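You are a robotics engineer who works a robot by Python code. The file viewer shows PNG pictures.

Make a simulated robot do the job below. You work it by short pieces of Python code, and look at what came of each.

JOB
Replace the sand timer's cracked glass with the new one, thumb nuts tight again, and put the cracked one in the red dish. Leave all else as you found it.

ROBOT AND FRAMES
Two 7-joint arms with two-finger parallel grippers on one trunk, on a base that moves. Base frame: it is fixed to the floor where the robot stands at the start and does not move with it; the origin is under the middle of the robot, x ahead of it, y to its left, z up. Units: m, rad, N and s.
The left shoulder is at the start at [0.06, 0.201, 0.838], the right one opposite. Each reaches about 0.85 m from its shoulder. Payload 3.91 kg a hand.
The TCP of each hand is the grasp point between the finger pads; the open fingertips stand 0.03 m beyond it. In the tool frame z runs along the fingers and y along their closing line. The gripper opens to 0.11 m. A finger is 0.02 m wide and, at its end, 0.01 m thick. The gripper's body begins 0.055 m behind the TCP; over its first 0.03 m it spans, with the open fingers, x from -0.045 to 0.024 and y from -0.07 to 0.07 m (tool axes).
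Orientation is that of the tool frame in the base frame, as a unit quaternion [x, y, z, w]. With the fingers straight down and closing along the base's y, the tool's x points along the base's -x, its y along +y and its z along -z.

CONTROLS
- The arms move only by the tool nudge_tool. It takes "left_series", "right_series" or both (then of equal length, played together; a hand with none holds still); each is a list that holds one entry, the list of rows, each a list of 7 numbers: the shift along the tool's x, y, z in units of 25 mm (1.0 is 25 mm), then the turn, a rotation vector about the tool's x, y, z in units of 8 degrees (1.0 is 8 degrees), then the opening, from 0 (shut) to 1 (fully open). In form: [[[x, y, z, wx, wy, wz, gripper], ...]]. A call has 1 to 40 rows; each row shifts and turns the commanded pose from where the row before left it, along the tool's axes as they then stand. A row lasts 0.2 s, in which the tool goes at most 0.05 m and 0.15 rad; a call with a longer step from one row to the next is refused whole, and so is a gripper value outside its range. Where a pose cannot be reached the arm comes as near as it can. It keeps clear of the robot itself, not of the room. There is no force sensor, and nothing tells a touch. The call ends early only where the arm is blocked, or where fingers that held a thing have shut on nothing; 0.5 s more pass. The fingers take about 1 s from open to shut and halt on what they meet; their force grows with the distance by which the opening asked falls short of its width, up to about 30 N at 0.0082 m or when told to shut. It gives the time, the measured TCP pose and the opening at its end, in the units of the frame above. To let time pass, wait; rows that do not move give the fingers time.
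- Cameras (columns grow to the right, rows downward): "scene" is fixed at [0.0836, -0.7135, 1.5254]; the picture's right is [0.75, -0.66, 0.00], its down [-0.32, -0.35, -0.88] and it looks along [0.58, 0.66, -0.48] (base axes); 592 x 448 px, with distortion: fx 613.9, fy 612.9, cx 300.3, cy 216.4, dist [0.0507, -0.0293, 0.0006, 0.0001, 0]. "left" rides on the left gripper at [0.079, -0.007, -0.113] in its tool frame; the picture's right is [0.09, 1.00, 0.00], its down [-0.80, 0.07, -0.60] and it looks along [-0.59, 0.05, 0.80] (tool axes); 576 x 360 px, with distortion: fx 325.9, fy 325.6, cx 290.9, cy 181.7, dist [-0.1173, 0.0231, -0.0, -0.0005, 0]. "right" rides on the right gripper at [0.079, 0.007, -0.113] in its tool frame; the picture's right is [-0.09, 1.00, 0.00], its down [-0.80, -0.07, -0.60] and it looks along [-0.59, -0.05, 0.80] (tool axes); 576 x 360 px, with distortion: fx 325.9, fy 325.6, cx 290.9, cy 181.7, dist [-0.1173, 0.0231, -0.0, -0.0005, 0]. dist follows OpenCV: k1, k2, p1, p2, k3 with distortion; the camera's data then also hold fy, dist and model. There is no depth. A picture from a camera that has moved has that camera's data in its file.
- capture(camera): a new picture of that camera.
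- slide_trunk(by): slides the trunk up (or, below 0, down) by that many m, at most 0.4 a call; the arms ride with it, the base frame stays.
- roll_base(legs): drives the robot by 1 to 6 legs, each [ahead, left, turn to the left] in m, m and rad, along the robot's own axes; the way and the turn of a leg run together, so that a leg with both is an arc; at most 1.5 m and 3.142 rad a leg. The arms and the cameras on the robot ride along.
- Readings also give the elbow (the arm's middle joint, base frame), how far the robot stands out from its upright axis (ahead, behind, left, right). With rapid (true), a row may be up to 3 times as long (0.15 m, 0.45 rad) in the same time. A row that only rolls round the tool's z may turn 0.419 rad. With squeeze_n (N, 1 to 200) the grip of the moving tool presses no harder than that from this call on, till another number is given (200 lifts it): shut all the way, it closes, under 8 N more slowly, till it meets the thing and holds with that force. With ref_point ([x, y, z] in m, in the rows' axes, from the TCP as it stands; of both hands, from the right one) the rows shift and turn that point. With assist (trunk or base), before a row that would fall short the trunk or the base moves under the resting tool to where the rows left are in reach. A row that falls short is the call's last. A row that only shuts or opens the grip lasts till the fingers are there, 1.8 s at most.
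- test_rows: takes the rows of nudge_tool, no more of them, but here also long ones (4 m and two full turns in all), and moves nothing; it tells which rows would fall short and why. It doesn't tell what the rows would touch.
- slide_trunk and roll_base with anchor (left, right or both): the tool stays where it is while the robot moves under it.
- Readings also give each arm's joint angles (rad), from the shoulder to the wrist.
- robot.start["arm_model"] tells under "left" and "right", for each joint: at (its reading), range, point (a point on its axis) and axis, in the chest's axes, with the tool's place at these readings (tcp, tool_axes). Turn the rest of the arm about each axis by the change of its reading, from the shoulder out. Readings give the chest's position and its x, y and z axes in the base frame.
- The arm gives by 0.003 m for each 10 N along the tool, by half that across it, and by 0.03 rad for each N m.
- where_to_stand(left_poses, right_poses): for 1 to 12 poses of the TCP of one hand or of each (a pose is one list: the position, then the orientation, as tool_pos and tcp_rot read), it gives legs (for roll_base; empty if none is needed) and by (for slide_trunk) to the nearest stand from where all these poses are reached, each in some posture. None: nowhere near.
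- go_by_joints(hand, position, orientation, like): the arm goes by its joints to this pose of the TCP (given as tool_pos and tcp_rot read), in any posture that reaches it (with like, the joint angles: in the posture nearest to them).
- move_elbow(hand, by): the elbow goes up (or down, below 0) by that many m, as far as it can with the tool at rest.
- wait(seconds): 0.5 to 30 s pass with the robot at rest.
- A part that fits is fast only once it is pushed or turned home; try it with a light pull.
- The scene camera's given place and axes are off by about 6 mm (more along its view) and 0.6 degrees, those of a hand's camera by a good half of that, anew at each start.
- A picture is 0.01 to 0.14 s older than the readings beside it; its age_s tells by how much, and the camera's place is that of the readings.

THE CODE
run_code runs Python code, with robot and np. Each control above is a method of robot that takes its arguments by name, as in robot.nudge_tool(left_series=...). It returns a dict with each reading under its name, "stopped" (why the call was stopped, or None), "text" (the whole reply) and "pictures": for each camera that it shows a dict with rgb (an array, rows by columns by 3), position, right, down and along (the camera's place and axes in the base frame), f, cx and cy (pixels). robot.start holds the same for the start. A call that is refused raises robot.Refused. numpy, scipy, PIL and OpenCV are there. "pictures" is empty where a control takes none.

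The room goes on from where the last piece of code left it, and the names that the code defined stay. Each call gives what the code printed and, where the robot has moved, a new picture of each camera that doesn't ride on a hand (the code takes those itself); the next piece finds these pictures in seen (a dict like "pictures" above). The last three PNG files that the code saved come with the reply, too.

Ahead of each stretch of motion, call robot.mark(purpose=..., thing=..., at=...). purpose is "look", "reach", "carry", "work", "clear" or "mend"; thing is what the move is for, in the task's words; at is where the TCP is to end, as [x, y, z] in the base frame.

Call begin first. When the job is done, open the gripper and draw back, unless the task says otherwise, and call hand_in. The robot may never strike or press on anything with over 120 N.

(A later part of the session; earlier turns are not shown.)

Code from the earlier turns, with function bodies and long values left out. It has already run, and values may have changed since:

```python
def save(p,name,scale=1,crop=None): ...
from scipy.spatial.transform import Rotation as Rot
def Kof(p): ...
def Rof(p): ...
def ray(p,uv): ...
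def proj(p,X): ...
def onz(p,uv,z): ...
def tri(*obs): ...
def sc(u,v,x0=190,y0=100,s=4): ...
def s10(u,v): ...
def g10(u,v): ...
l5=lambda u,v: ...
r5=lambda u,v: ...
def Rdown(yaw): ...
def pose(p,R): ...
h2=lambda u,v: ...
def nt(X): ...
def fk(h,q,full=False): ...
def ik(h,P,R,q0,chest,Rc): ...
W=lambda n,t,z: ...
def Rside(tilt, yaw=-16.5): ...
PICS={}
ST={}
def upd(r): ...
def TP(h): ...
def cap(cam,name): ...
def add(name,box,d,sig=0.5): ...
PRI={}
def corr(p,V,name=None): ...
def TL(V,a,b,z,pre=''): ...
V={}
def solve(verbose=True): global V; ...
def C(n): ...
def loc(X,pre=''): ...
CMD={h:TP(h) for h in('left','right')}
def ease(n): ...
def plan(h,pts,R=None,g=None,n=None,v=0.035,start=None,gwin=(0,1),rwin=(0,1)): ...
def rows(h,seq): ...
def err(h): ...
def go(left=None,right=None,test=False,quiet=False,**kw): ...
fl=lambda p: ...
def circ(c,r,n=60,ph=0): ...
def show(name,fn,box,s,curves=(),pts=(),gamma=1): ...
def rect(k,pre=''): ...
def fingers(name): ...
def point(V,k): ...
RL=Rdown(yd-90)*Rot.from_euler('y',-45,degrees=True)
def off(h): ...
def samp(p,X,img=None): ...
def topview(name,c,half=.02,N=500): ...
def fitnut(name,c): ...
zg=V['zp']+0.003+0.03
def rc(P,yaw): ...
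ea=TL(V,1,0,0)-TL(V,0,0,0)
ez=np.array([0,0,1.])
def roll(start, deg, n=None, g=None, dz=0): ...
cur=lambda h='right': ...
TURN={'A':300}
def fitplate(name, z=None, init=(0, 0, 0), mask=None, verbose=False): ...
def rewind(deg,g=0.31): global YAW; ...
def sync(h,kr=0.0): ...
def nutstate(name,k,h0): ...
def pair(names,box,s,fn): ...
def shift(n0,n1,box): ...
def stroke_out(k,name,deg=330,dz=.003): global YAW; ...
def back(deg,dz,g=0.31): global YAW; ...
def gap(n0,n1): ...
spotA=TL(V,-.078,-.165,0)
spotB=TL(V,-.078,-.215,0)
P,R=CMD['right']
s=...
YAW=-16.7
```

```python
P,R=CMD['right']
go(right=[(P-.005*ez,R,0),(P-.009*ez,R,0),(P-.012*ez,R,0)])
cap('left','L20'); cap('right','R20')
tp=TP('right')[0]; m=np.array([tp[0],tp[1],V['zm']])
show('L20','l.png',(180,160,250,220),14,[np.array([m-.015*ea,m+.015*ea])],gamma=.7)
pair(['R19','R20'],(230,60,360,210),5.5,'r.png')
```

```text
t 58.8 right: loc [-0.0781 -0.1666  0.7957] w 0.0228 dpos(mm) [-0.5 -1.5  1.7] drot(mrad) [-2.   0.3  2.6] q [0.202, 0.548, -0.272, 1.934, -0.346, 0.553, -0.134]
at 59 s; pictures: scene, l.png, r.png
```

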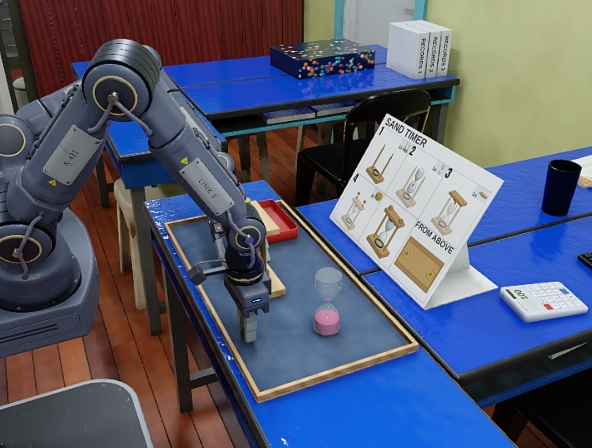

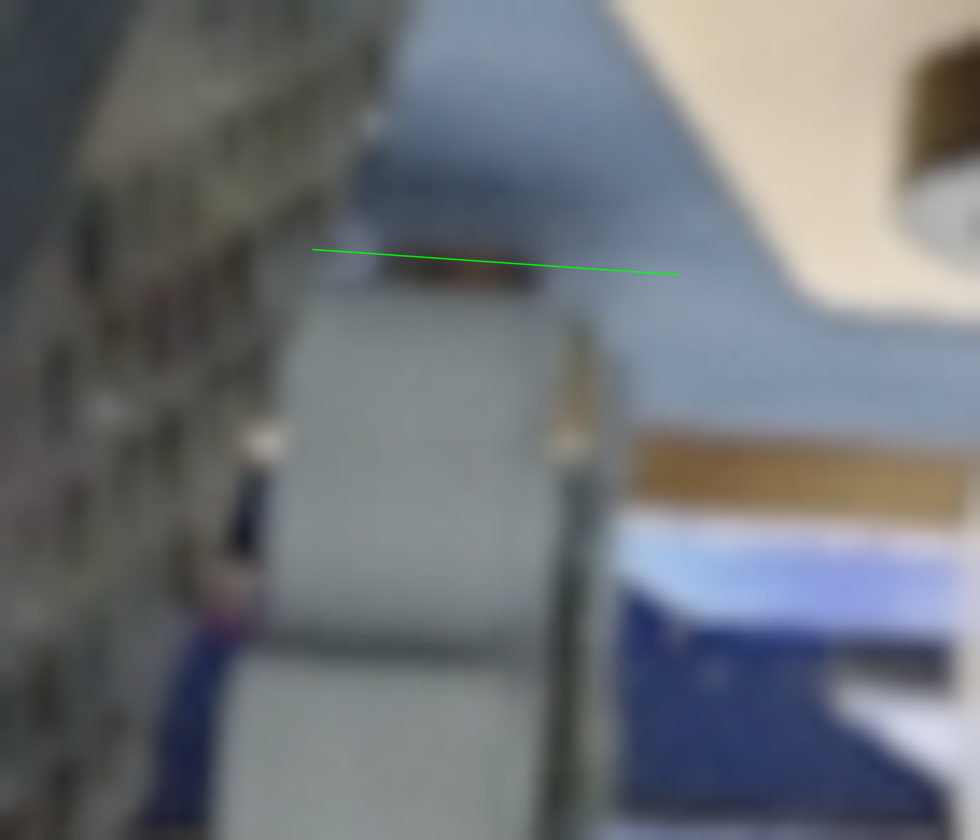

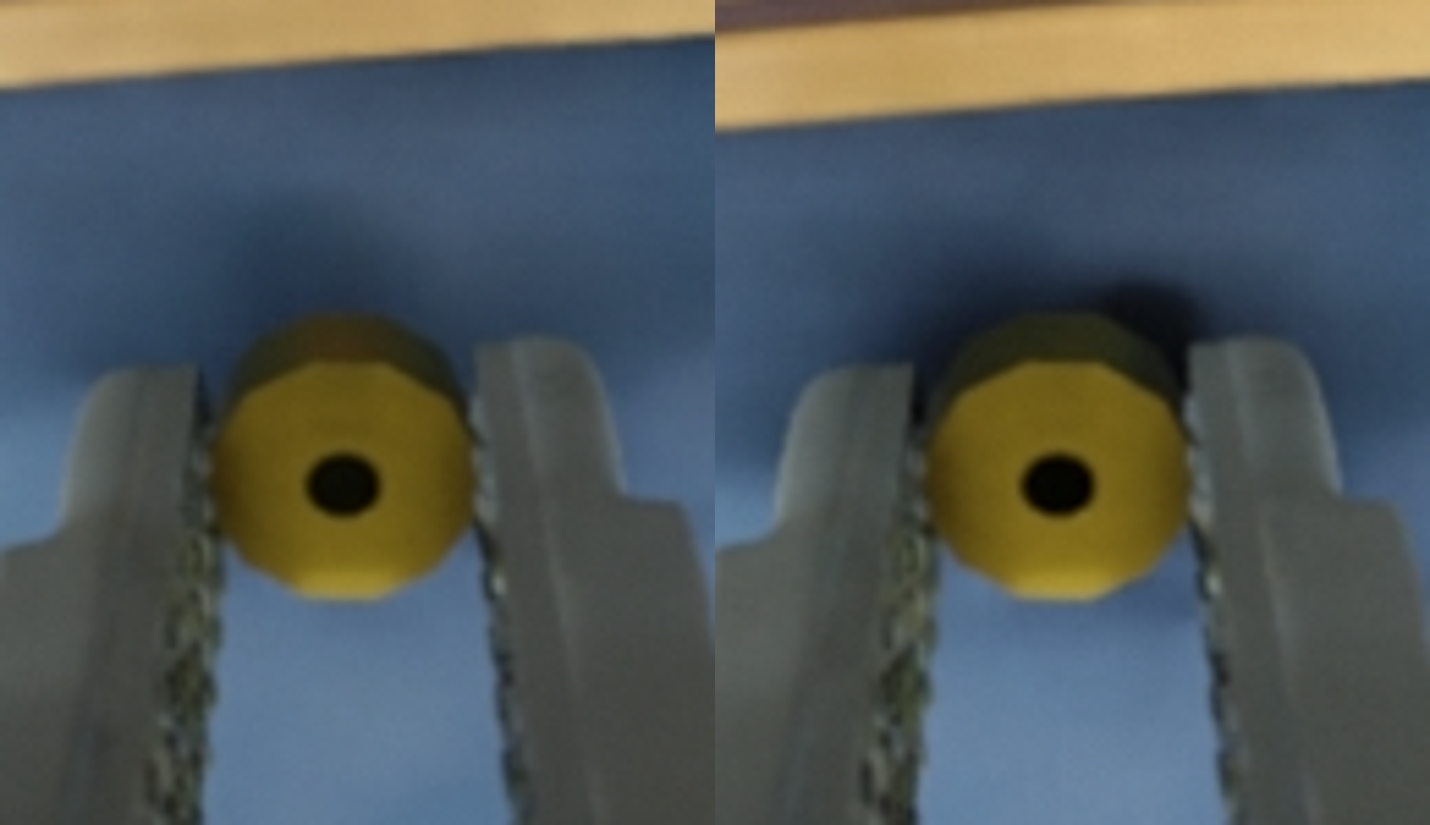

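```python
P,R=CMD['right']
go(right=[(P-.0015*ez,R,0),(P-.0015*ez,R,0)])
PUT={'A':dict(cmd=CMD['right'],tp=TP('right'))}
if TP('right')[0][2]-CMD['right'][0][2]<0.0022:
    P,R=CMD['right']; go(right=[(P-.0015*ez,R,0)]); PUT['A']=dict(cmd=CMD['right'],tp=TP('right'))
robot.mark(purpose='clear',thing='thumb nut',at=fl(CMD['right'][0]))
go(right=[(*CMD['right'],0.34)])
cap('right','R21'); cap('left','L21')
pair(['R20','R21'],(230,60,360,210),5.5,'r.png'); pair(['L20','L21'],(180,160,250,220),10,'l.png')
```

```text
t 59.3 right: loc [-0.0795 -0.1664  0.7949] w 0.0228 dpos(mm) [-1.8 -0.9  2.4] drot(mrad) [-2.   0.3  2.6] q [0.204, 0.55, -0.272, 1.934, -0.346, 0.55, -0.136]
t 60.3 right: loc [-0.0784 -0.1654  0.7945] w 0.0376 dpos(mm) [-0.5 -0.2  2. ] drot(mrad) [-2.   0.3  2.6] q [0.204, 0.553, -0.271, 1.932, -0.346, 0.55, -0.134]
at 60 s; pictures: scene, r.png, l.png
```

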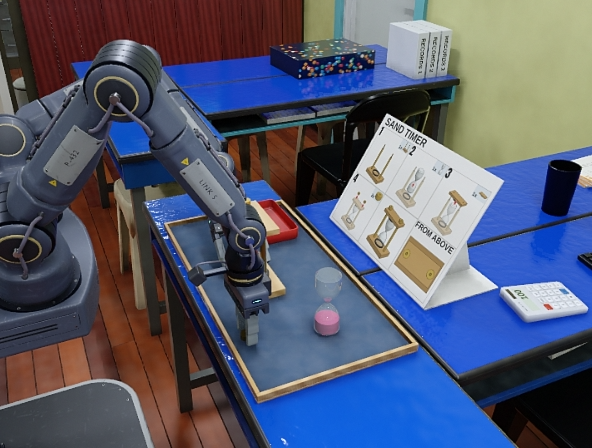

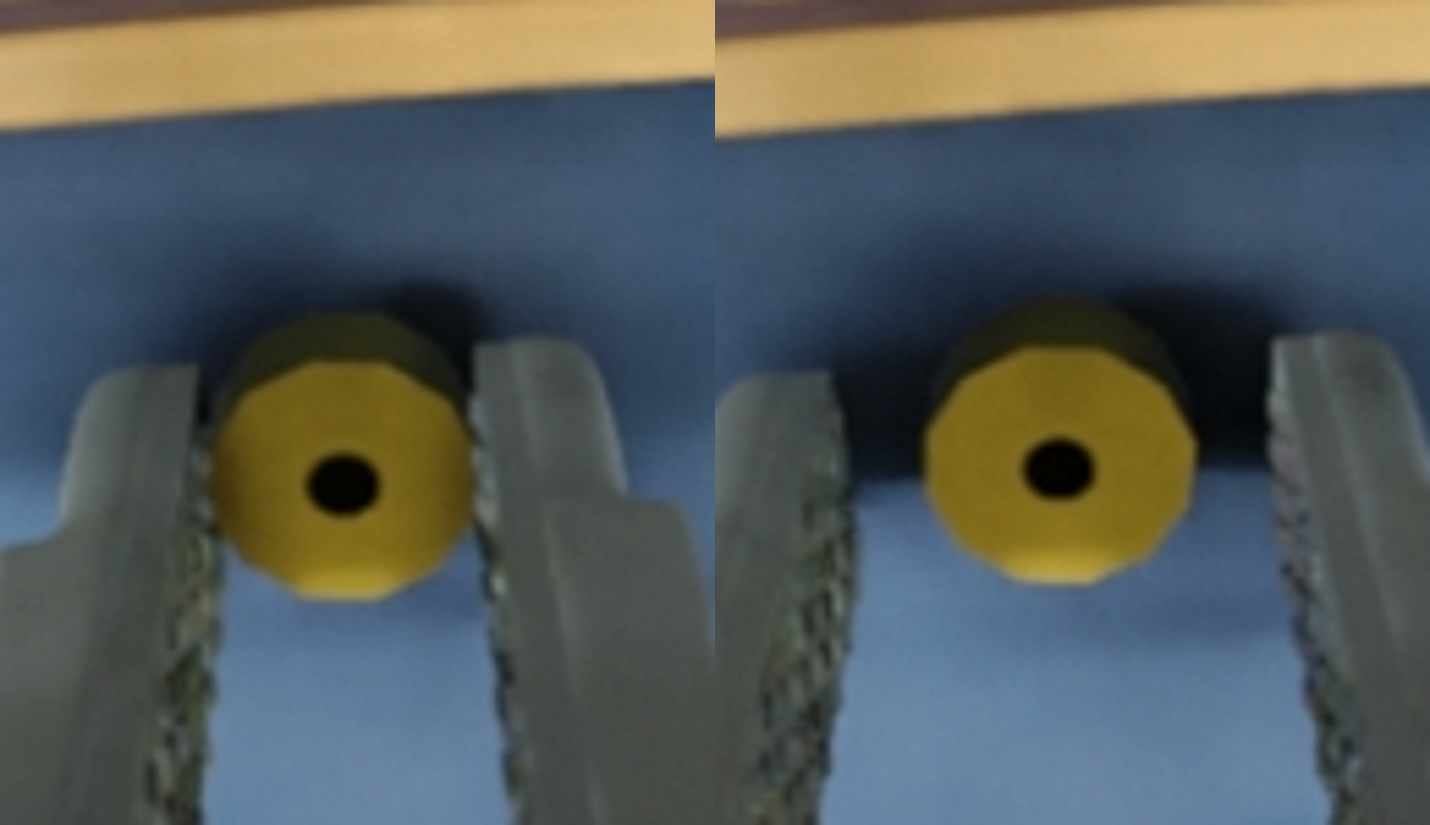

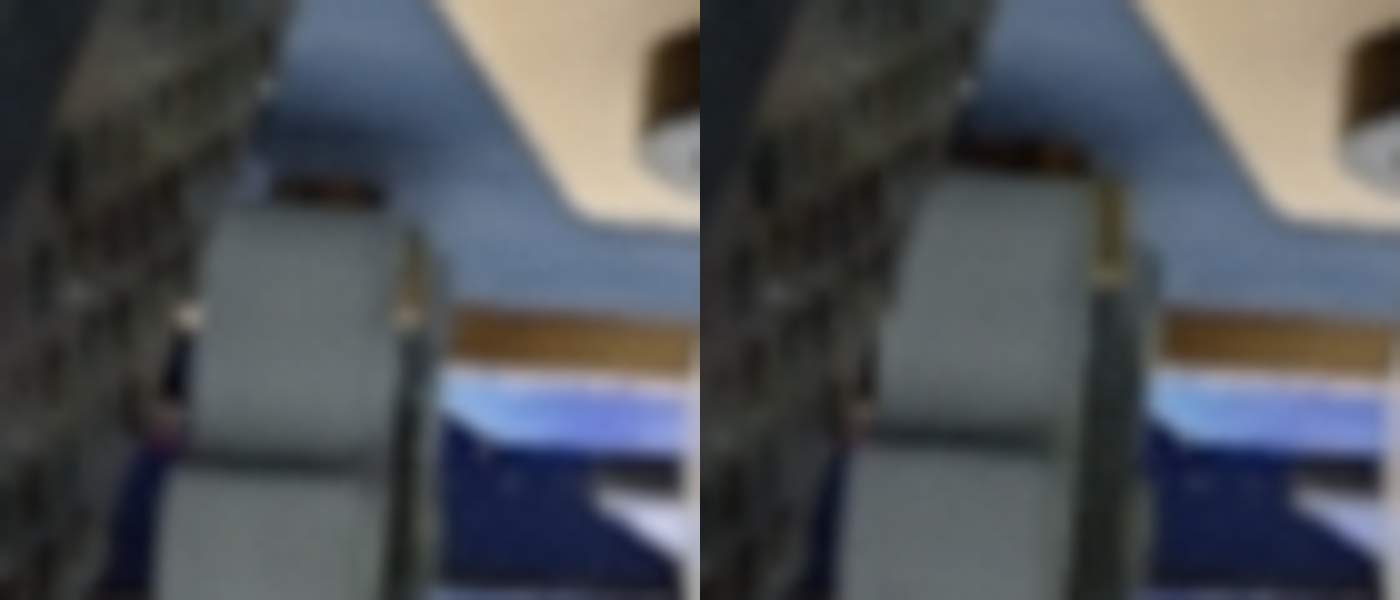

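```python
nutB=TL(V,-0.0003,0.0497,V['zn'])
robot.mark(purpose='reach',thing='second thumb nut',at=fl([*nutB[:2],zg]))
PB=TL(V,0.0003,0.0490,0)
s=plan('right',[spotA+.88*ez,TL(V,-.065,-.125,.965),TL(V,-.025,-.02,1.0),PB+.985*ez],Rdown(-181.7),0.34,n=28,rwin=(.17,1))
s+=[(PB+z*ez,Rdown(-181.7),0.34) for z in(.978,.971)]
r=go(right=s,test=True)
go(right=s); YAW=-181.7
cap('right','R22'); c2,h,ph,tip=nutstate('R22','B',0)
save(PICS['R22'],'r.png',3,(120,0,560,230))
```

```text
every row is in reach
t 66.8 right: loc [0.0005 0.049  0.974 ] w 0.0376 dpos(mm) [ 0.1 -0.1  3. ] drot(mrad) [ 2.   2.  -0.3] q [-0.791, 0.613, -0.771, 1.593, 0.072, 1.121, 2.965]
R22 rise mm -0.08 r 11.66 phase 12.6 nut [0.0012 0.0505 0.9335] tip [0.0004 0.049  0.954 ] plate [ 0.001   0.0004 -0.003 ] [12, 0, 24, 23]
at 67 s; pictures: scene, r.png
```

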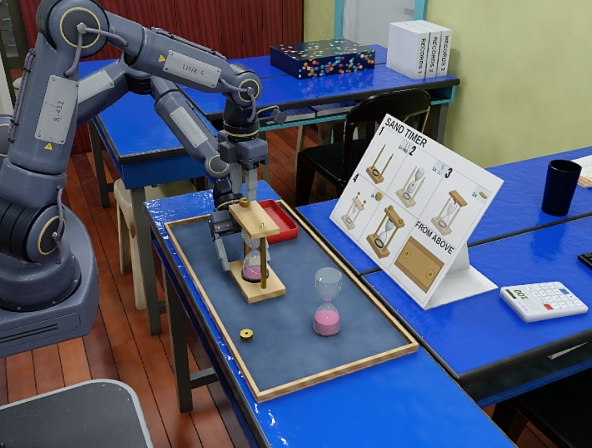

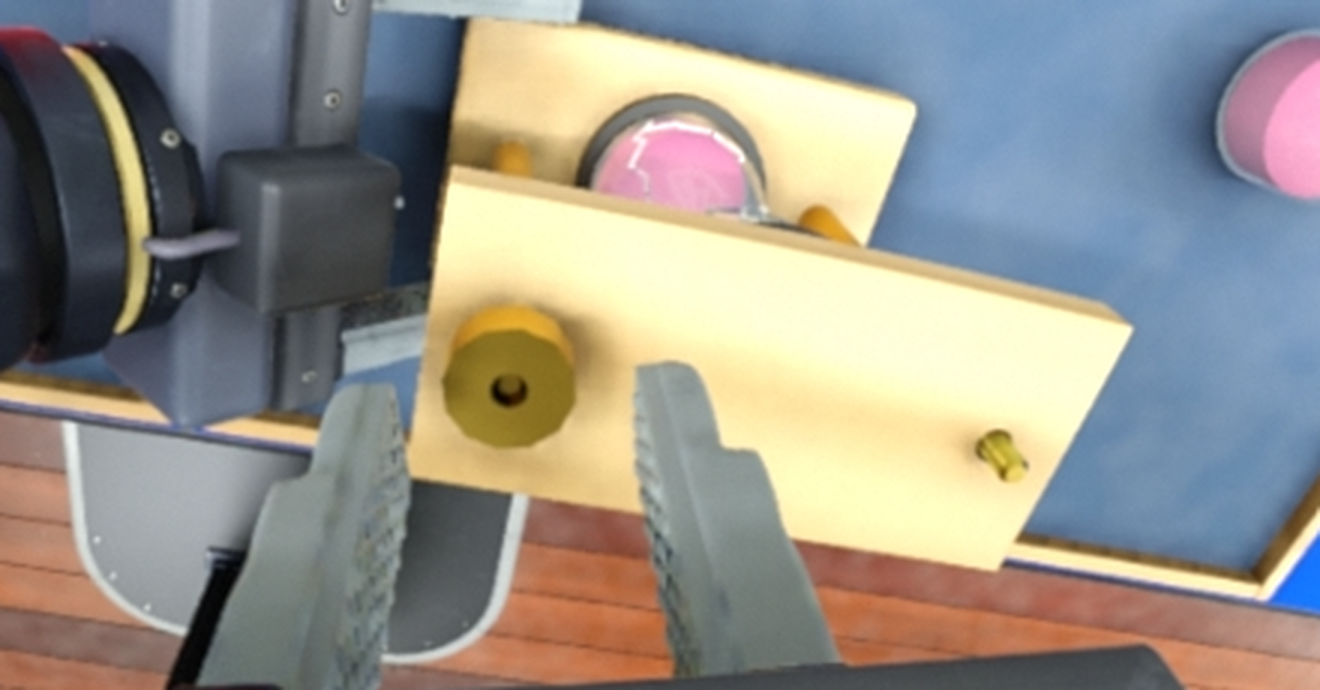

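```python
PB=TL(V,0.0008,0.0500,0); R=Rdown(YAW)
go(right=[(PB+z*ez,R,0.31) for z in(.964,.956,.951)])
cap('right','R23'); c2,h,ph,tip=nutstate('R23','B',0)
d=(c2-tip)*[1,1,0]; assert np.linalg.norm(d)<.0025
P=CMD['right'][0]+d*.5
robot.mark(purpose='work',thing='second thumb nut',at=fl(P))
s=[(P,R,0.0)]; s+=roll(s[-1],12,n=2); s+=roll(s[-1],348,dz=.0008)
go(right=s); YAW+=360; TURN['B']=360
cap('right','R24'); print(err('left'))
back(-360,0)
cap('right','R25'); c2,h,ph,tip=nutstate('R25','B',0.0008)
pair(['R23','R24','R25'],(230,60,360,210),3.7,'r.png')
```

```text
t 67.7 right: loc [0.0009 0.05   0.9535] w 0.0338 dpos(mm) [0.1 0.  2.5] drot(mrad) [ 2.   2.  -0.3] q [-0.826, 0.677, -0.852, 1.623, 0.161, 1.072, 2.896]
R23 rise mm -0.72 r 11.81 phase 12.4 nut [0.0002 0.051  0.9328] tip [0.0008 0.0501 0.9335] plate [ 0.0004 -0.0001 -0.0004] [9, 0, 20, 13]
t 72.5 right: loc [0.0006 0.0499 0.9539] w 0.0214 dpos(mm) [-0.1 -0.6  2.1] drot(mrad) [ 2.  -2.  -0.3] q [0.093, 0.564, 0.482, 1.627, -0.627, 1.206, -2.768]
left: loc [-0.0001  0.0673  0.792 ] w 0.0838 dpos(mm) [-0.7 -0.9  1.6] drot(mrad) [ 3.6 -4.1  1.9] q [0.023, 1.203, 0.529, 1.553, -0.168, 0.375, -1.262]
t 77.0 right: loc [-0.0006  0.0506  0.9539] w 0.0342 dpos(mm) [-1.   0.5  2.1] drot(mrad) [-4.   2.1 -0.3] q [-0.85, 0.691, -0.892, 1.621, 0.188, 1.077, 2.876]
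R25 rise mm 0.85 r 11.68 phase 6.4 nut [0.0005 0.0511 0.9344] tip [-0.0006  0.0506  0.9339] plate [0.0008 0.0008 0.0058] [11, 0, 21, 18]
at 77 s; pictures: scene, r.png
```

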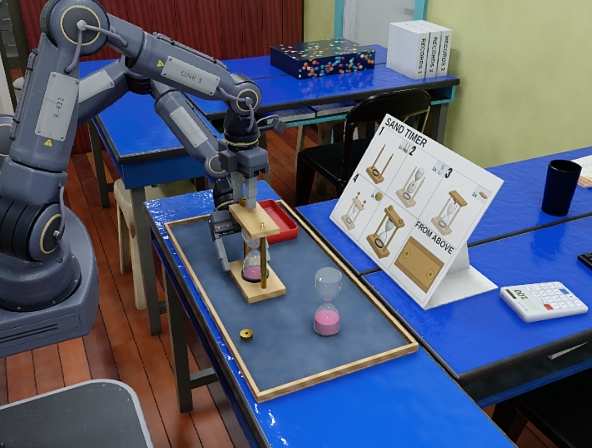

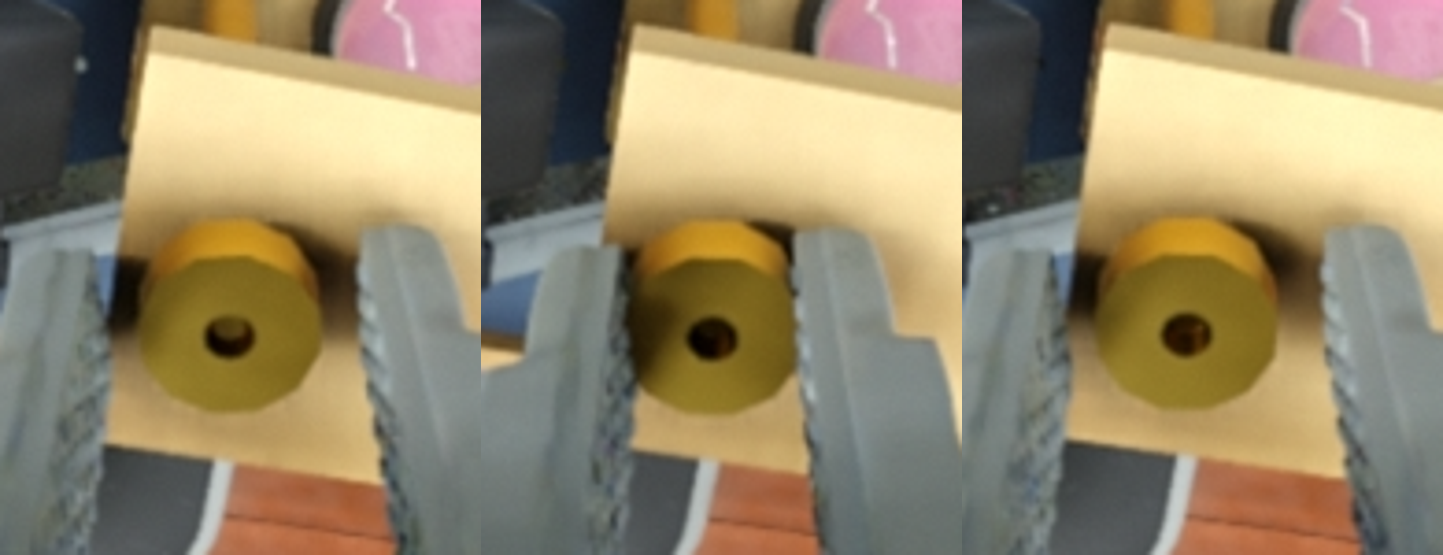

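```python
stroke_out('B','R26',360,dz=.0008)
back(-360,0)
cap('right','R27'); c2,h,ph,tip=nutstate('R27','B',0.0015)
stroke_out('B','R28',372,dz=.003)
print(gap('R24','R26'),gap('R26','R28'))
pair(['R24','R26','R28'],(230,60,360,210),3.7,'r.png')
```

```text
t 81.6 right: loc [-0.0007  0.0509  0.9544] w 0.0215 dpos(mm) [-1.   0.8  1.8] drot(mrad) [ 4.  -2.1  7.7] q [0.103, 0.565, 0.496, 1.625, -0.632, 1.211, -2.773]
{'A': 1290, 'B': 720} left [-0.0001  0.0674  0.7919]
t 86.3 right: loc [-0.      0.0505  0.9568] w 0.0344 dpos(mm) [-0.5  0.2  4.2] drot(mrad) [ 2.  -0.  -6.3] q [-0.855, 0.691, -0.901, 1.62, 0.195, 1.086, 2.873]
R27 rise mm 1.64 r 11.79 phase 6.8 nut [0.0007 0.0515 0.9352] tip [-0.      0.0505  0.9368] plate [0.0008 0.001  0.0012] [10, 0, 21, 19]
t 90.9 right: loc [-0.001   0.0499  0.9606] w 0.0215 dpos(mm) [-1.6 -0.1  5. ] drot(mrad) [-7.8 -2.7  4.4] q [0.113, 0.565, 0.525, 1.618, -0.649, 1.234, -2.965]
{'A': 1290, 'B': 1092} left [-0.0001  0.0675  0.7916]
1.65 -1.83
at 91 s; pictures: scene, r.png
```

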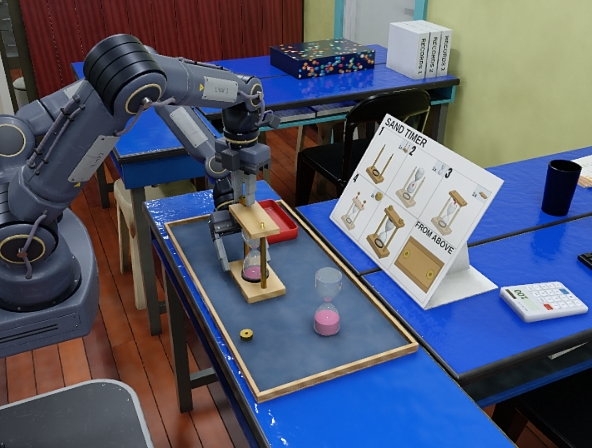

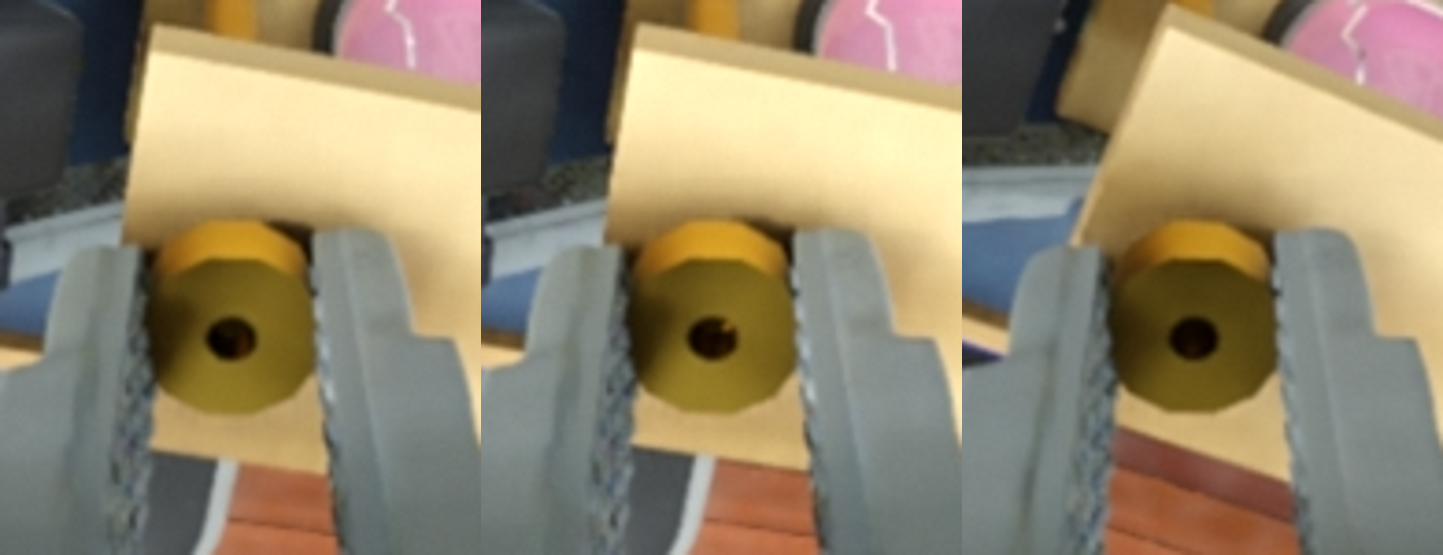

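```python
P,R=CMD['right']; z0=TP('right')[0][2]; zl=TP('left')[0][2]
go(right=[(P+.0015*ez,R,0),(P+.004*ez,R,0)])
cap('right','R29'); g_=gap('R28','R29'); print(err('left'),g_)
pair(['R28','R29'],(230,60,360,210),5.5,'r.png')
assert TP('right')[0][2]-z0>.0022 and TP('left')[0][2]-zl<.0007
OFFB=dict(cmd=CMD['right'],tp=TP('right'))
robot.mark(purpose='carry',thing='second thumb nut',at=fl(spotB+.792*ez))
P,R=CMD['right']; s=[(P+.005*ez,R,0),(P+.014*ez,R,0)]
y0=YAW; y1=-16.7
q=plan('right',[TL(V,-.012,0.0,.992),TL(V,-.06,-.16,.975),spotB+.89*ez,spotB+.802*ez],None,0,n=30,start=s[-1])
s+=[(p_,Rdown(y0+(y1-y0)*min(1,e/.95)),0) for (p_,_,_),e in zip(q,ease(30))]
go(right=s); YAW=y1
cap('right','R30'); cap('left','L30')
pair(['R20','R21','R30'],(230,60,360,210),3.7,'r2.png')
```

```text
t 91.7 right: loc [0.0004 0.0513 0.9641] w 0.0215 dpos(mm) [0.1 0.8 4.5] drot(mrad) [-5.8 -2.5  0.5] q [0.11, 0.564, 0.525, 1.611, -0.644, 1.244, -2.965]
left: loc [-0.      0.0675  0.7916] w 0.0838 dpos(mm) [-0.6 -0.8  1.2] drot(mrad) [-0.1 -3.6  1.7] q [0.026, 1.206, 0.532, 1.552, -0.168, 0.375, -1.265] 2.16
t 98.5 right: loc [-0.0779 -0.2146  0.8057] w 0.0215 dpos(mm) [0.2 0.3 3.7] drot(mrad) [0.3 2.  0.3] q [0.34, 0.522, -0.232, 1.845, -0.319, 0.63, -0.281]
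at 99 s; pictures: scene, r.png, r2.png
```

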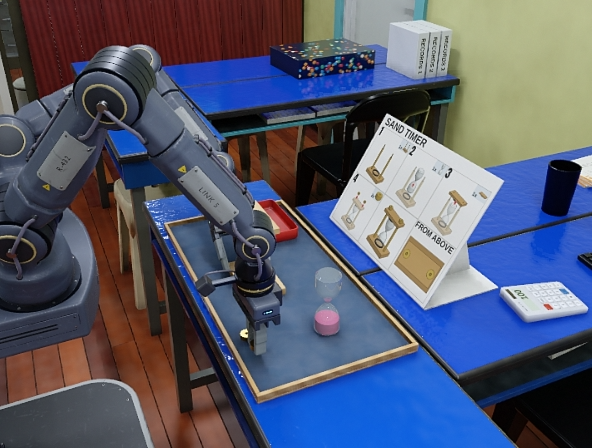

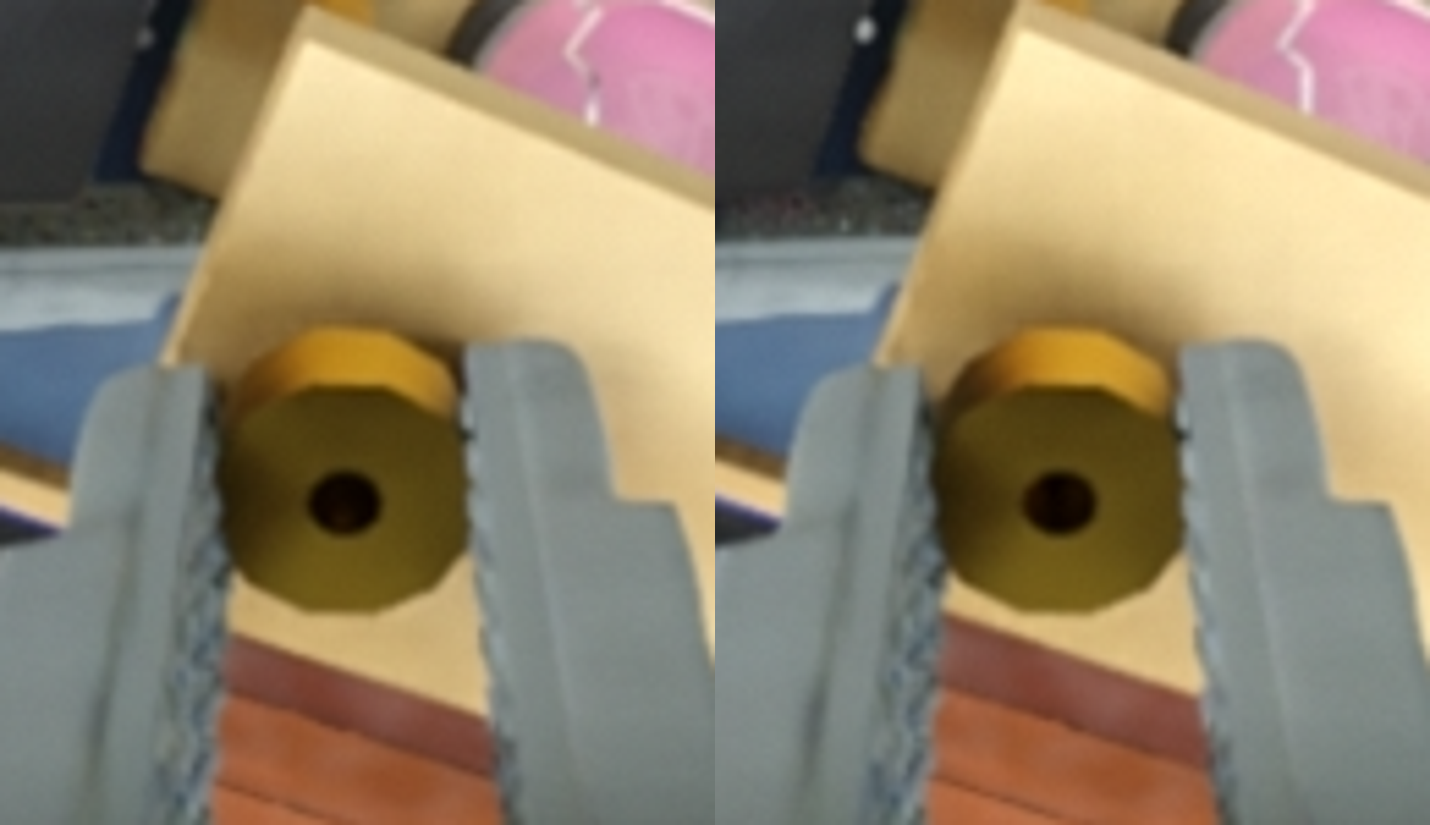

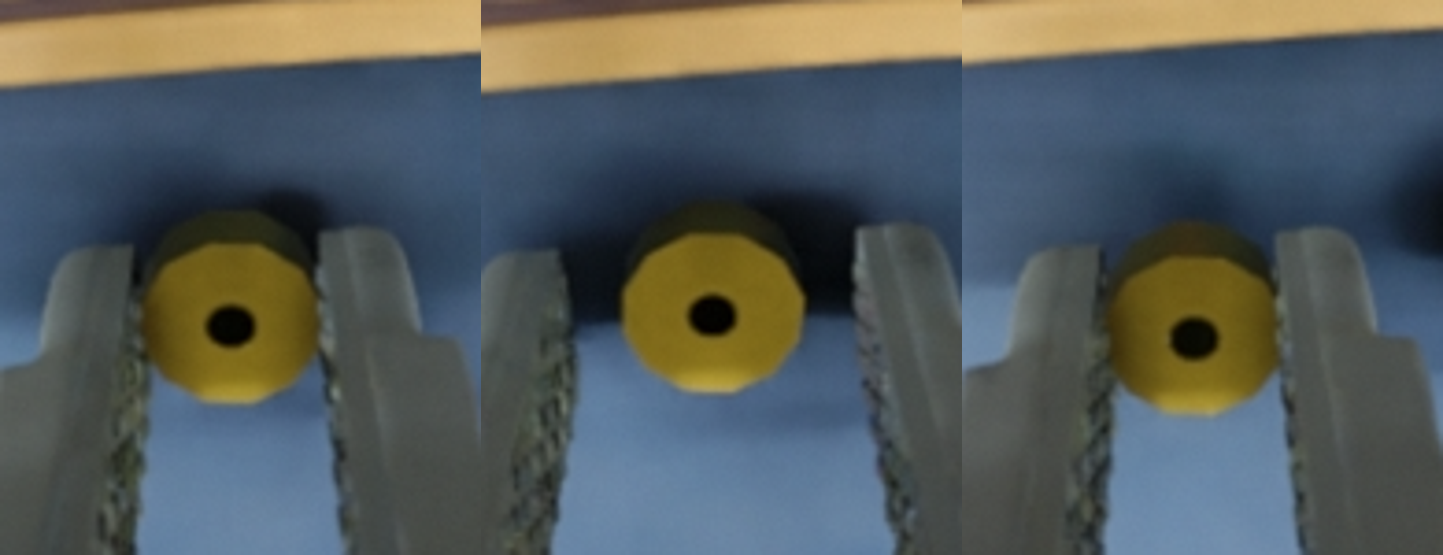

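```python
def nutpix(name,c):
    c,r,ph,am=fitnut(name,c); return proj(C(name),c)[0],r,c
def held(name):
    P,R=PICS[name]['R']; uv,r,c=nutpix(name,P+R.apply([0,0,.021])); 
    print(name,uv,round(r*1000,2),'in tool at z=.021',R.inv().apply(c-P)); return uv
for n in('R6','R7','R8','R16','R20','R21','R23','R27','R30'): held(n)
u1=held('R21'); u2,r,c=nutpix('R30',spotA+.771*ez); print(r,loc(c))
X,e=tri((C('R21'),u1),(C('R30'),u2)); print(loc(X),e)
save(PICS['R30'],'r.png',2.4,(0,0,576,240))
```

```text
R6 [294.206  151.3113] 11.91 in tool at z=.021 [-0.0024  0.0013  0.021 ]
R7 [291.9457 149.2246] 11.85 in tool at z=.021 [-0.0006 -0.0007  0.021 ]
R8 [292.1473 149.4548] 12.03 in tool at z=.021 [ 0.0013 -0.0006  0.021 ]
R16 [290.7978 148.4388] 11.87 in tool at z=.021 [ 0.0003 -0.0004  0.021 ]
R20 [291.982  149.8404] 11.74 in tool at z=.021 [0.0026 0.0012 0.021 ]
R21 [292.7565 158.8358] 11.31 in tool at z=.021 [-0.0026 -0.0002  0.021 ]
R23 [291.5492 150.74  ] 11.9 in tool at z=.021 [-0.0005 -0.0011  0.021 ]
R27 [292.0189 148.7704] 11.72 in tool at z=.021 [ 0.0013 -0.0007  0.021 ]
R30 [292.2102 150.9764] 11.8 in tool at z=.021 [0.0006 0.0006 0.021 ]
R21 [292.7565 158.8358] 11.31 in tool at z=.021 [-0.0026 -0.0002  0.021 ]
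0.011947475652299599 [-0.0805 -0.1644  0.771 ]
[-0.0822 -0.1659  0.7793] [array([-1.6, -4.9]), array([1.4, 4.8])]
at 99 s; pictures: r.png
```

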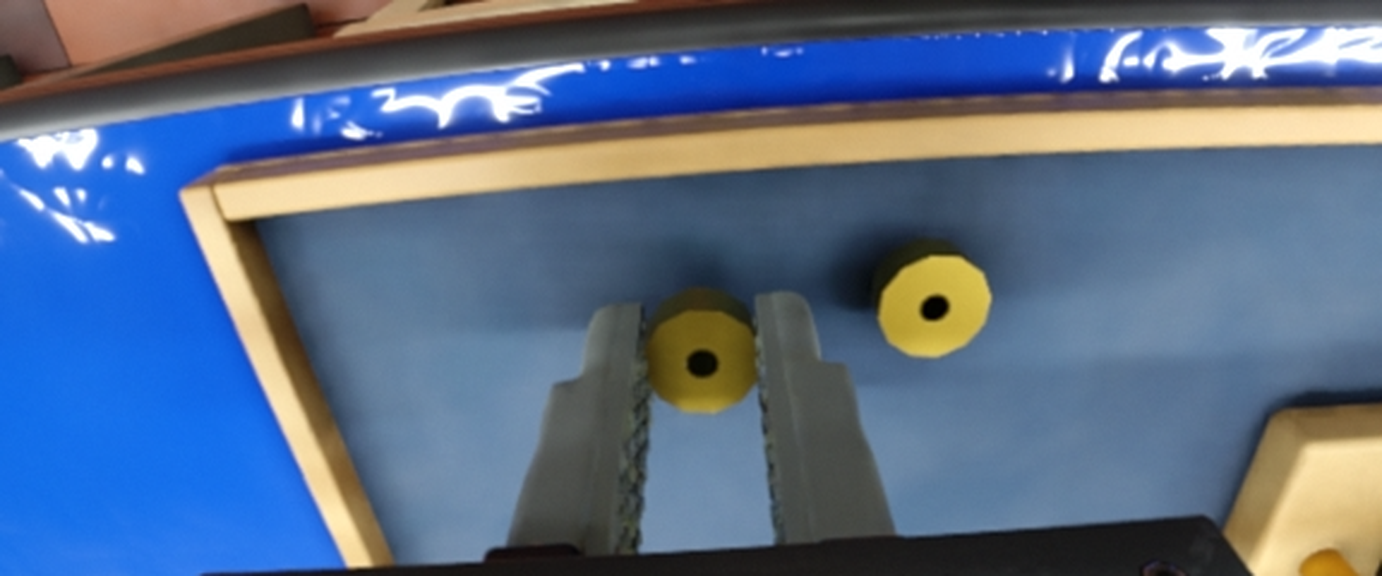

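```python
for n in ['R0','R1','R2','R3','R4','R5','R6','R7','R8','R16','R20','R21','R30','L0','L4','L5','L30']:
    p=PICS[n]; P,R=p[n[0]]; print(n,R.inv().apply(p['position']-P),(R.inv()*Rot.from_matrix(Rof(p).T)).as_rotvec())
for i in range(3):
    r=robot.capture(camera='right'); p=r['pictures']['right']; print(list(r.keys()),r.get('right_tool_pos'),r.get('right_tcp_rot'),p['position'],p['right'],p['along'])
print(ST['right_tool_pos'],ST['right_tcp_rot'])
```

```text
R0 [ 0.0793  0.0083 -0.1133] [-0.4851 -0.5258  1.5974]
R1 [ 0.0783  0.0079 -0.113 ] [-0.4858 -0.5237  1.5972]
R2 [ 0.0784  0.008  -0.1143] [-0.4798 -0.5251  1.5986]
R3 [ 0.0782  0.0064 -0.1124] [-0.4826 -0.526   1.5989]
R4 [ 0.0777  0.0064 -0.1125] [-0.4814 -0.5274  1.596 ]
R5 [ 0.0781  0.0063 -0.1123] [-0.4845 -0.5282  1.5957]
R6 [ 0.0771  0.0069 -0.1135] [-0.483  -0.5268  1.5965]
R7 [ 0.0778  0.0058 -0.1132] [-0.4837 -0.528   1.5933]
R8 [ 0.079   0.0059 -0.1127] [-0.482  -0.5262  1.5965]
R16 [ 0.0782  0.0065 -0.1139] [-0.4828 -0.5252  1.5968]
R20 [ 0.0811  0.008  -0.1134] [-0.4814 -0.5275  1.5975]
R21 [ 0.0802  0.0065 -0.1125] [-0.4811 -0.526   1.5975]
R30 [ 0.0793  0.0072 -0.1123] [-0.4828 -0.5283  1.5959]
L0 [ 0.0776 -0.0053 -0.1137] [-0.5146 -0.4723  1.4284]
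L4 [ 0.0774 -0.006  -0.1144] [-0.5128 -0.4707  1.4299]
L5 [ 0.0771 -0.0065 -0.1144] [-0.5171 -0.4696  1.4287]
L30 [ 0.0786 -0.0069 -0.1142] [-0.5163 -0.4669  1.4275]
['stopped', 'text', 'taken', 'pictures'] None None [0.5306 0.0004 0.9182] [ 0.3698  0.9291 -0.0012] [ 0.5521 -0.2208 -0.804 ]
['stopped', 'text', 'taken', 'pictures'] None None [0.5306 0.0004 0.9182] [ 0.3698  0.9291 -0.0012] [ 0.5521 -0.2208 -0.804 ]
['stopped', 'text', 'taken', 'pictures'] None None [0.5306 0.0004 0.9182] [ 0.3698  0.9291 -0.0012] [ 0.5521 -0.2208 -0.804 ]
[0.6043, -0.0292, 0.8057] [0.145, 0.989, 0.0, -0.001]
at 99 s; pictures: none, as the robot has not moved
```

```python
MOUNT={}
for c,K,t in(('right','R',[.079,.0069,-.113]),('left','L',[.079,-.0069,-.113])):
    MOUNT[c]=(np.array(t),Rot.concatenate([p[K][1].inv()*Rot.from_matrix(Rof(p).T) for p in PICS.values() if p['cam']==c]).mean())
def tie(p):
    if p['cam']=='scene' or p.get('tied'): return
    K=p['cam'][0].upper(); t,Rm=MOUNT[p['cam']]
    R1=Rot.from_matrix(Rof(p).T)*Rm.inv(); P1=p['position']-R1.apply(t)
    p['raw']=(p[K],(P1,R1)); P=(P1+p[K][0])/2; R=Rot.concatenate([R1,p[K][1]]).mean()
    p[K]=(P,R); p['position']=P+R.apply(t); p['right'],p['down'],p['along']=(R*Rm).as_matrix().T; p['tied']=True
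for p in PICS.values(): tie(p)
_cap=cap
def cap(cam,name):
    p=_cap(cam,name); tie(p); return p
def free(k,X,s=1):
    for a,v in zip('XYZ',X): PRI[k+a]=(float(v),s)
free('parkA',spotA+.771*ez)
add('R30',(0,0,2.4),dict(parkA=(934.5,307.5))); add('R21',(230,60,5.5),dict(parkA=(1059.5-715,469)))
add('R30',(0,0,2.4),dict(t_nr=(207,206)),1.0)
add('R6',(200,70,6),dict(nutA=(569,488),p_fr=(953,273),p_nr=(490,713)))
cap('scene','S30')
solve()
def intool(name,uv,z):
    p=corr(PICS[name],V); P,R=PICS[name][name[0]]; o,d=ray(p,uv); o=R.inv().apply(o-P); d=R.inv().apply(d); return o+d*(z-o[2])/d[2]
def toolpix(name,X):
    p=corr(PICS[name],V); P,R=PICS[name][name[0]]; return proj(p,P+R.apply(X))
print(loc(point(V,'parkA')),toolpix('R30',[[0,0,.019],[0,0,.021],[0,0,.023]]),sc(702.5,362.5,0,0,2.4))
```

```text
L0 rms 2.22 [('b_nr', array([-3.1, -0.4]))]
L1 rms 0.53 []
L2 rms 0.65 []
L4 rms 1.15 [('b_nl', array([-0.5, -2.3]))]
L4f rms 0.45 []
R0 rms 0.94 []
R1 rms 0.58 []
R2 rms 0.8 []
R21 rms 0.21 []
R3 rms 0.47 []
R30 rms 0.28 []
R4 rms 0.69 []
R4f rms 0.75 []
R6 rms 0.31 []
S0 rms 0.66 []
scenep0=0.0034±0.0038  scener0=-0.0095±0.0030  scenep1=0.0043±0.0038  scener1=0.0074±0.0030  scenep2=-0.0032±0.0034  scener2=-0.0045±0.0025  leftp0=-0.0029±0.0004  leftr0=0.0029±0.0020  leftp1=0.0003±0.0006  leftr1=-0.0063±0.0020  leftp2=0.0012±0.0008  leftr2=0.0054±0.0016  rightp0=-0.0008±0.0003  rightr0=0.0071±0.0015  rightp1=0.0007±0.0005  rightr1=0.0011±0.0014  rightp2=-0.0024±0.0009  rightr2=-0.0036±0.0017  cx=0.7423±0.0003  cy=0.1527±0.0003  yaw=-0.2979±0.0018  zm=0.7617±0.0007  zb=0.7768±0.0007  bw=0.0412±0.0002  bl=0.0692±0.0002  pw=0.0299±0.0001  pl=0.0659±0.0002  zp=0.9204±0.0007  zq=0.9106±0.0008  ps=0.0499±0.0002  zn=0.9344±0.0008  gx=0.7513±0.0005  gy=-0.0587±0.0006  gz=0.8817±0.0010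  sz=0.7856±0.0010  tx=0.7806±0.0006  ty=0.1414±0.0006  tyaw=-0.2951±0.0019  tw=0.1563±0.0005  tl=0.3155±0.0006  tz=0.7673±0.0010  fx=0.0093±0.0002  fy=0.0010±0.0002  fz=0.0296±0.0006  parkAX=0.6152±0.0013  parkAY=0.0188±0.0004  parkAZ=0.7737±0.0024
[-0.0822 -0.1653  0.7737] [[292.2696 151.7796]
 [292.2577 149.6565]
 [292.246  147.5776]] (292.4166666666667, 150.75)
at 99 s; pictures: none, as the robot has not moved
```

```python
P,R=CMD['right']
go(right=[(P-z*ez,R,0) for z in(.006,.011,.014,.0155)])
PUT['B']=dict(cmd=CMD['right'],tp=TP('right'))
robot.mark(purpose='clear',thing='second thumb nut',at=fl(CMD['right'][0]))
go(right=[(*CMD['right'],0.34)])
cap('right','R31'); cap('left','L31'); cap('scene','S31')
pair(['R30','R31'],(230,60,360,210),5.5,'r.png'); save(PICS['S31'],'s.png',6,(210,185,350,360))
```

```text
t 99.6 right: loc [-0.0799 -0.2146  0.7911] w 0.0215 dpos(mm) [-1.1  0.5  4.6] drot(mrad) [0.3 2.  0.3] q [0.353, 0.559, -0.234, 1.843, -0.319, 0.592, -0.281]
t 100.4 right: loc [-0.0801 -0.2151  0.7893] w 0.0375 dpos(mm) [-1.5  0.1  2.8] drot(mrad) [0.3 2.  0.3] q [0.354, 0.56, -0.232, 1.843, -0.319, 0.59, -0.283]
at 100 s; pictures: scene, r.png, s.png
```

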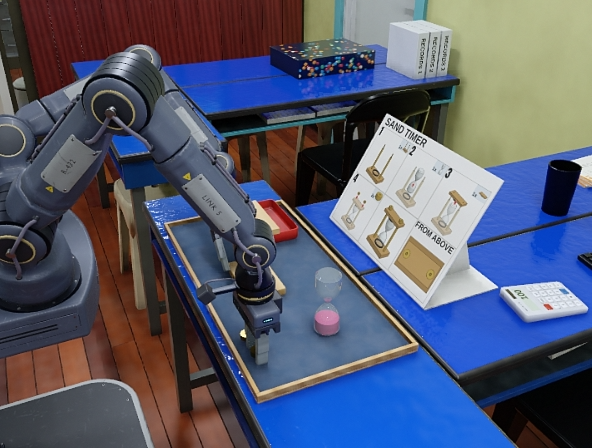

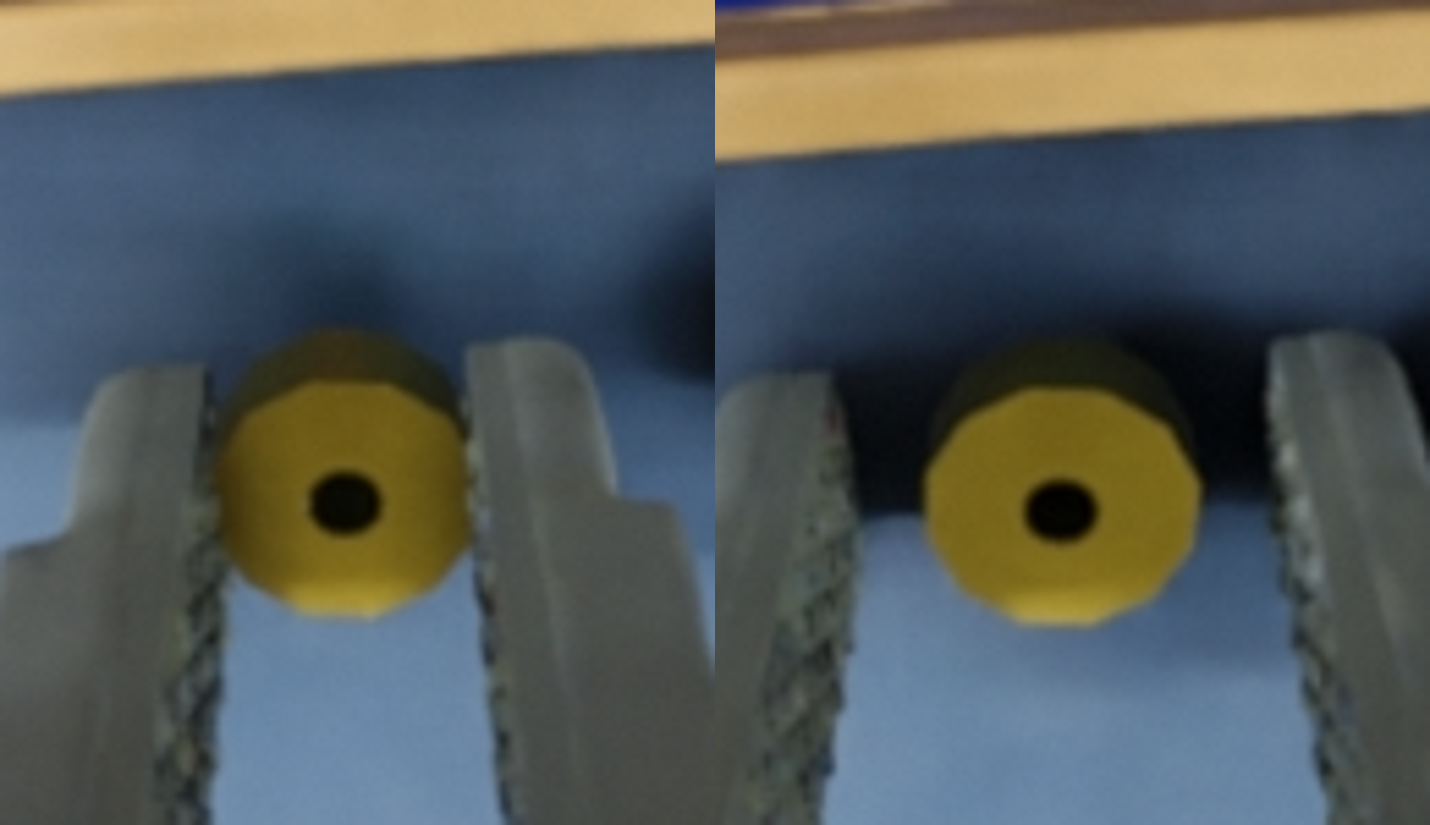

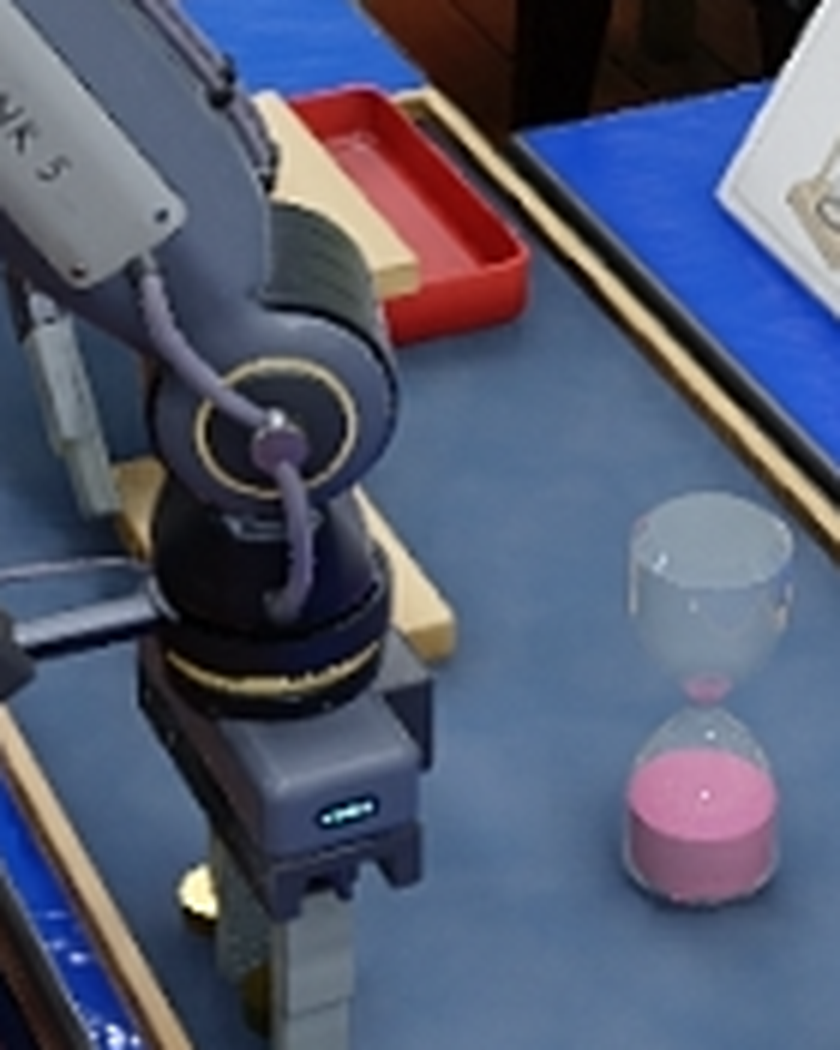

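```python
yd=np.degrees(V['yaw']); ea=TL(V,1,0,0)-TL(V,0,0,0); eb=TL(V,0,1,0)-TL(V,0,0,0)
HOLD=CMD['left']; tipoff=-RL.apply([0,0,.03])
dL=np.array([-.0006,-.0006,.0010])
plateL=TL(V,0,0.001,V['zq']-.002)+tipoff-dL
robot.mark(purpose='reach',thing='top plate',at=fl(plateL))
go(left=[(*CMD['left'],0.95)],quiet=True)
wl=lambda b,z: TL(V,0,b,z)+tipoff-dL
sL=plan('left',[wl(.062,.80),wl(.062,.875),wl(.04,.906),plateL],None,0.72,n=16,gwin=(.35,1))
WAIT=(TL(V,0,-.13,1.02),Rdown(yd+90))
sR=plan('right',[spotB+.88*ez,TL(V,-.05,-.18,.98),WAIT[0]],WAIT[1],0.68,n=16,rwin=(.2,1),gwin=(.3,1))
go(sL,sR)
cap('right','R32'); cap('left','L32'); cap('scene','S32')
studs=lambda pre='':[circ(TL(V,0,s*.05,.932,pre),.002) for s in(-1,1)]
show('R32','r.png',(170,20,410,230),5,[rect('p'),rect('b')]+studs())
show('L32','l.png',(100,0,490,240),3.6,[rect('p'),rect('q')]+studs())
```

```text
t 105.0 left: loc [-0.0002  0.0216  0.9295] w 0.0787 dpos(mm) [-1.  -1.1  0.7] drot(mrad) [ 3.1 -3.5  3. ] q [-0.171, 0.981, 0.555, 1.47, -0.112, 0.576, -1.035]
t 105.0 right: loc [-0.0001 -0.1303  1.0233] w 0.0735 dpos(mm) [-0.2 -0.2  3.3] drot(mrad) [-0.8  4.4 -5.9] q [0.19, 0.342, 0.131, 1.45, -0.405, 1.346, -1.529]
at 105 s; pictures: scene, r.png, l.png
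```

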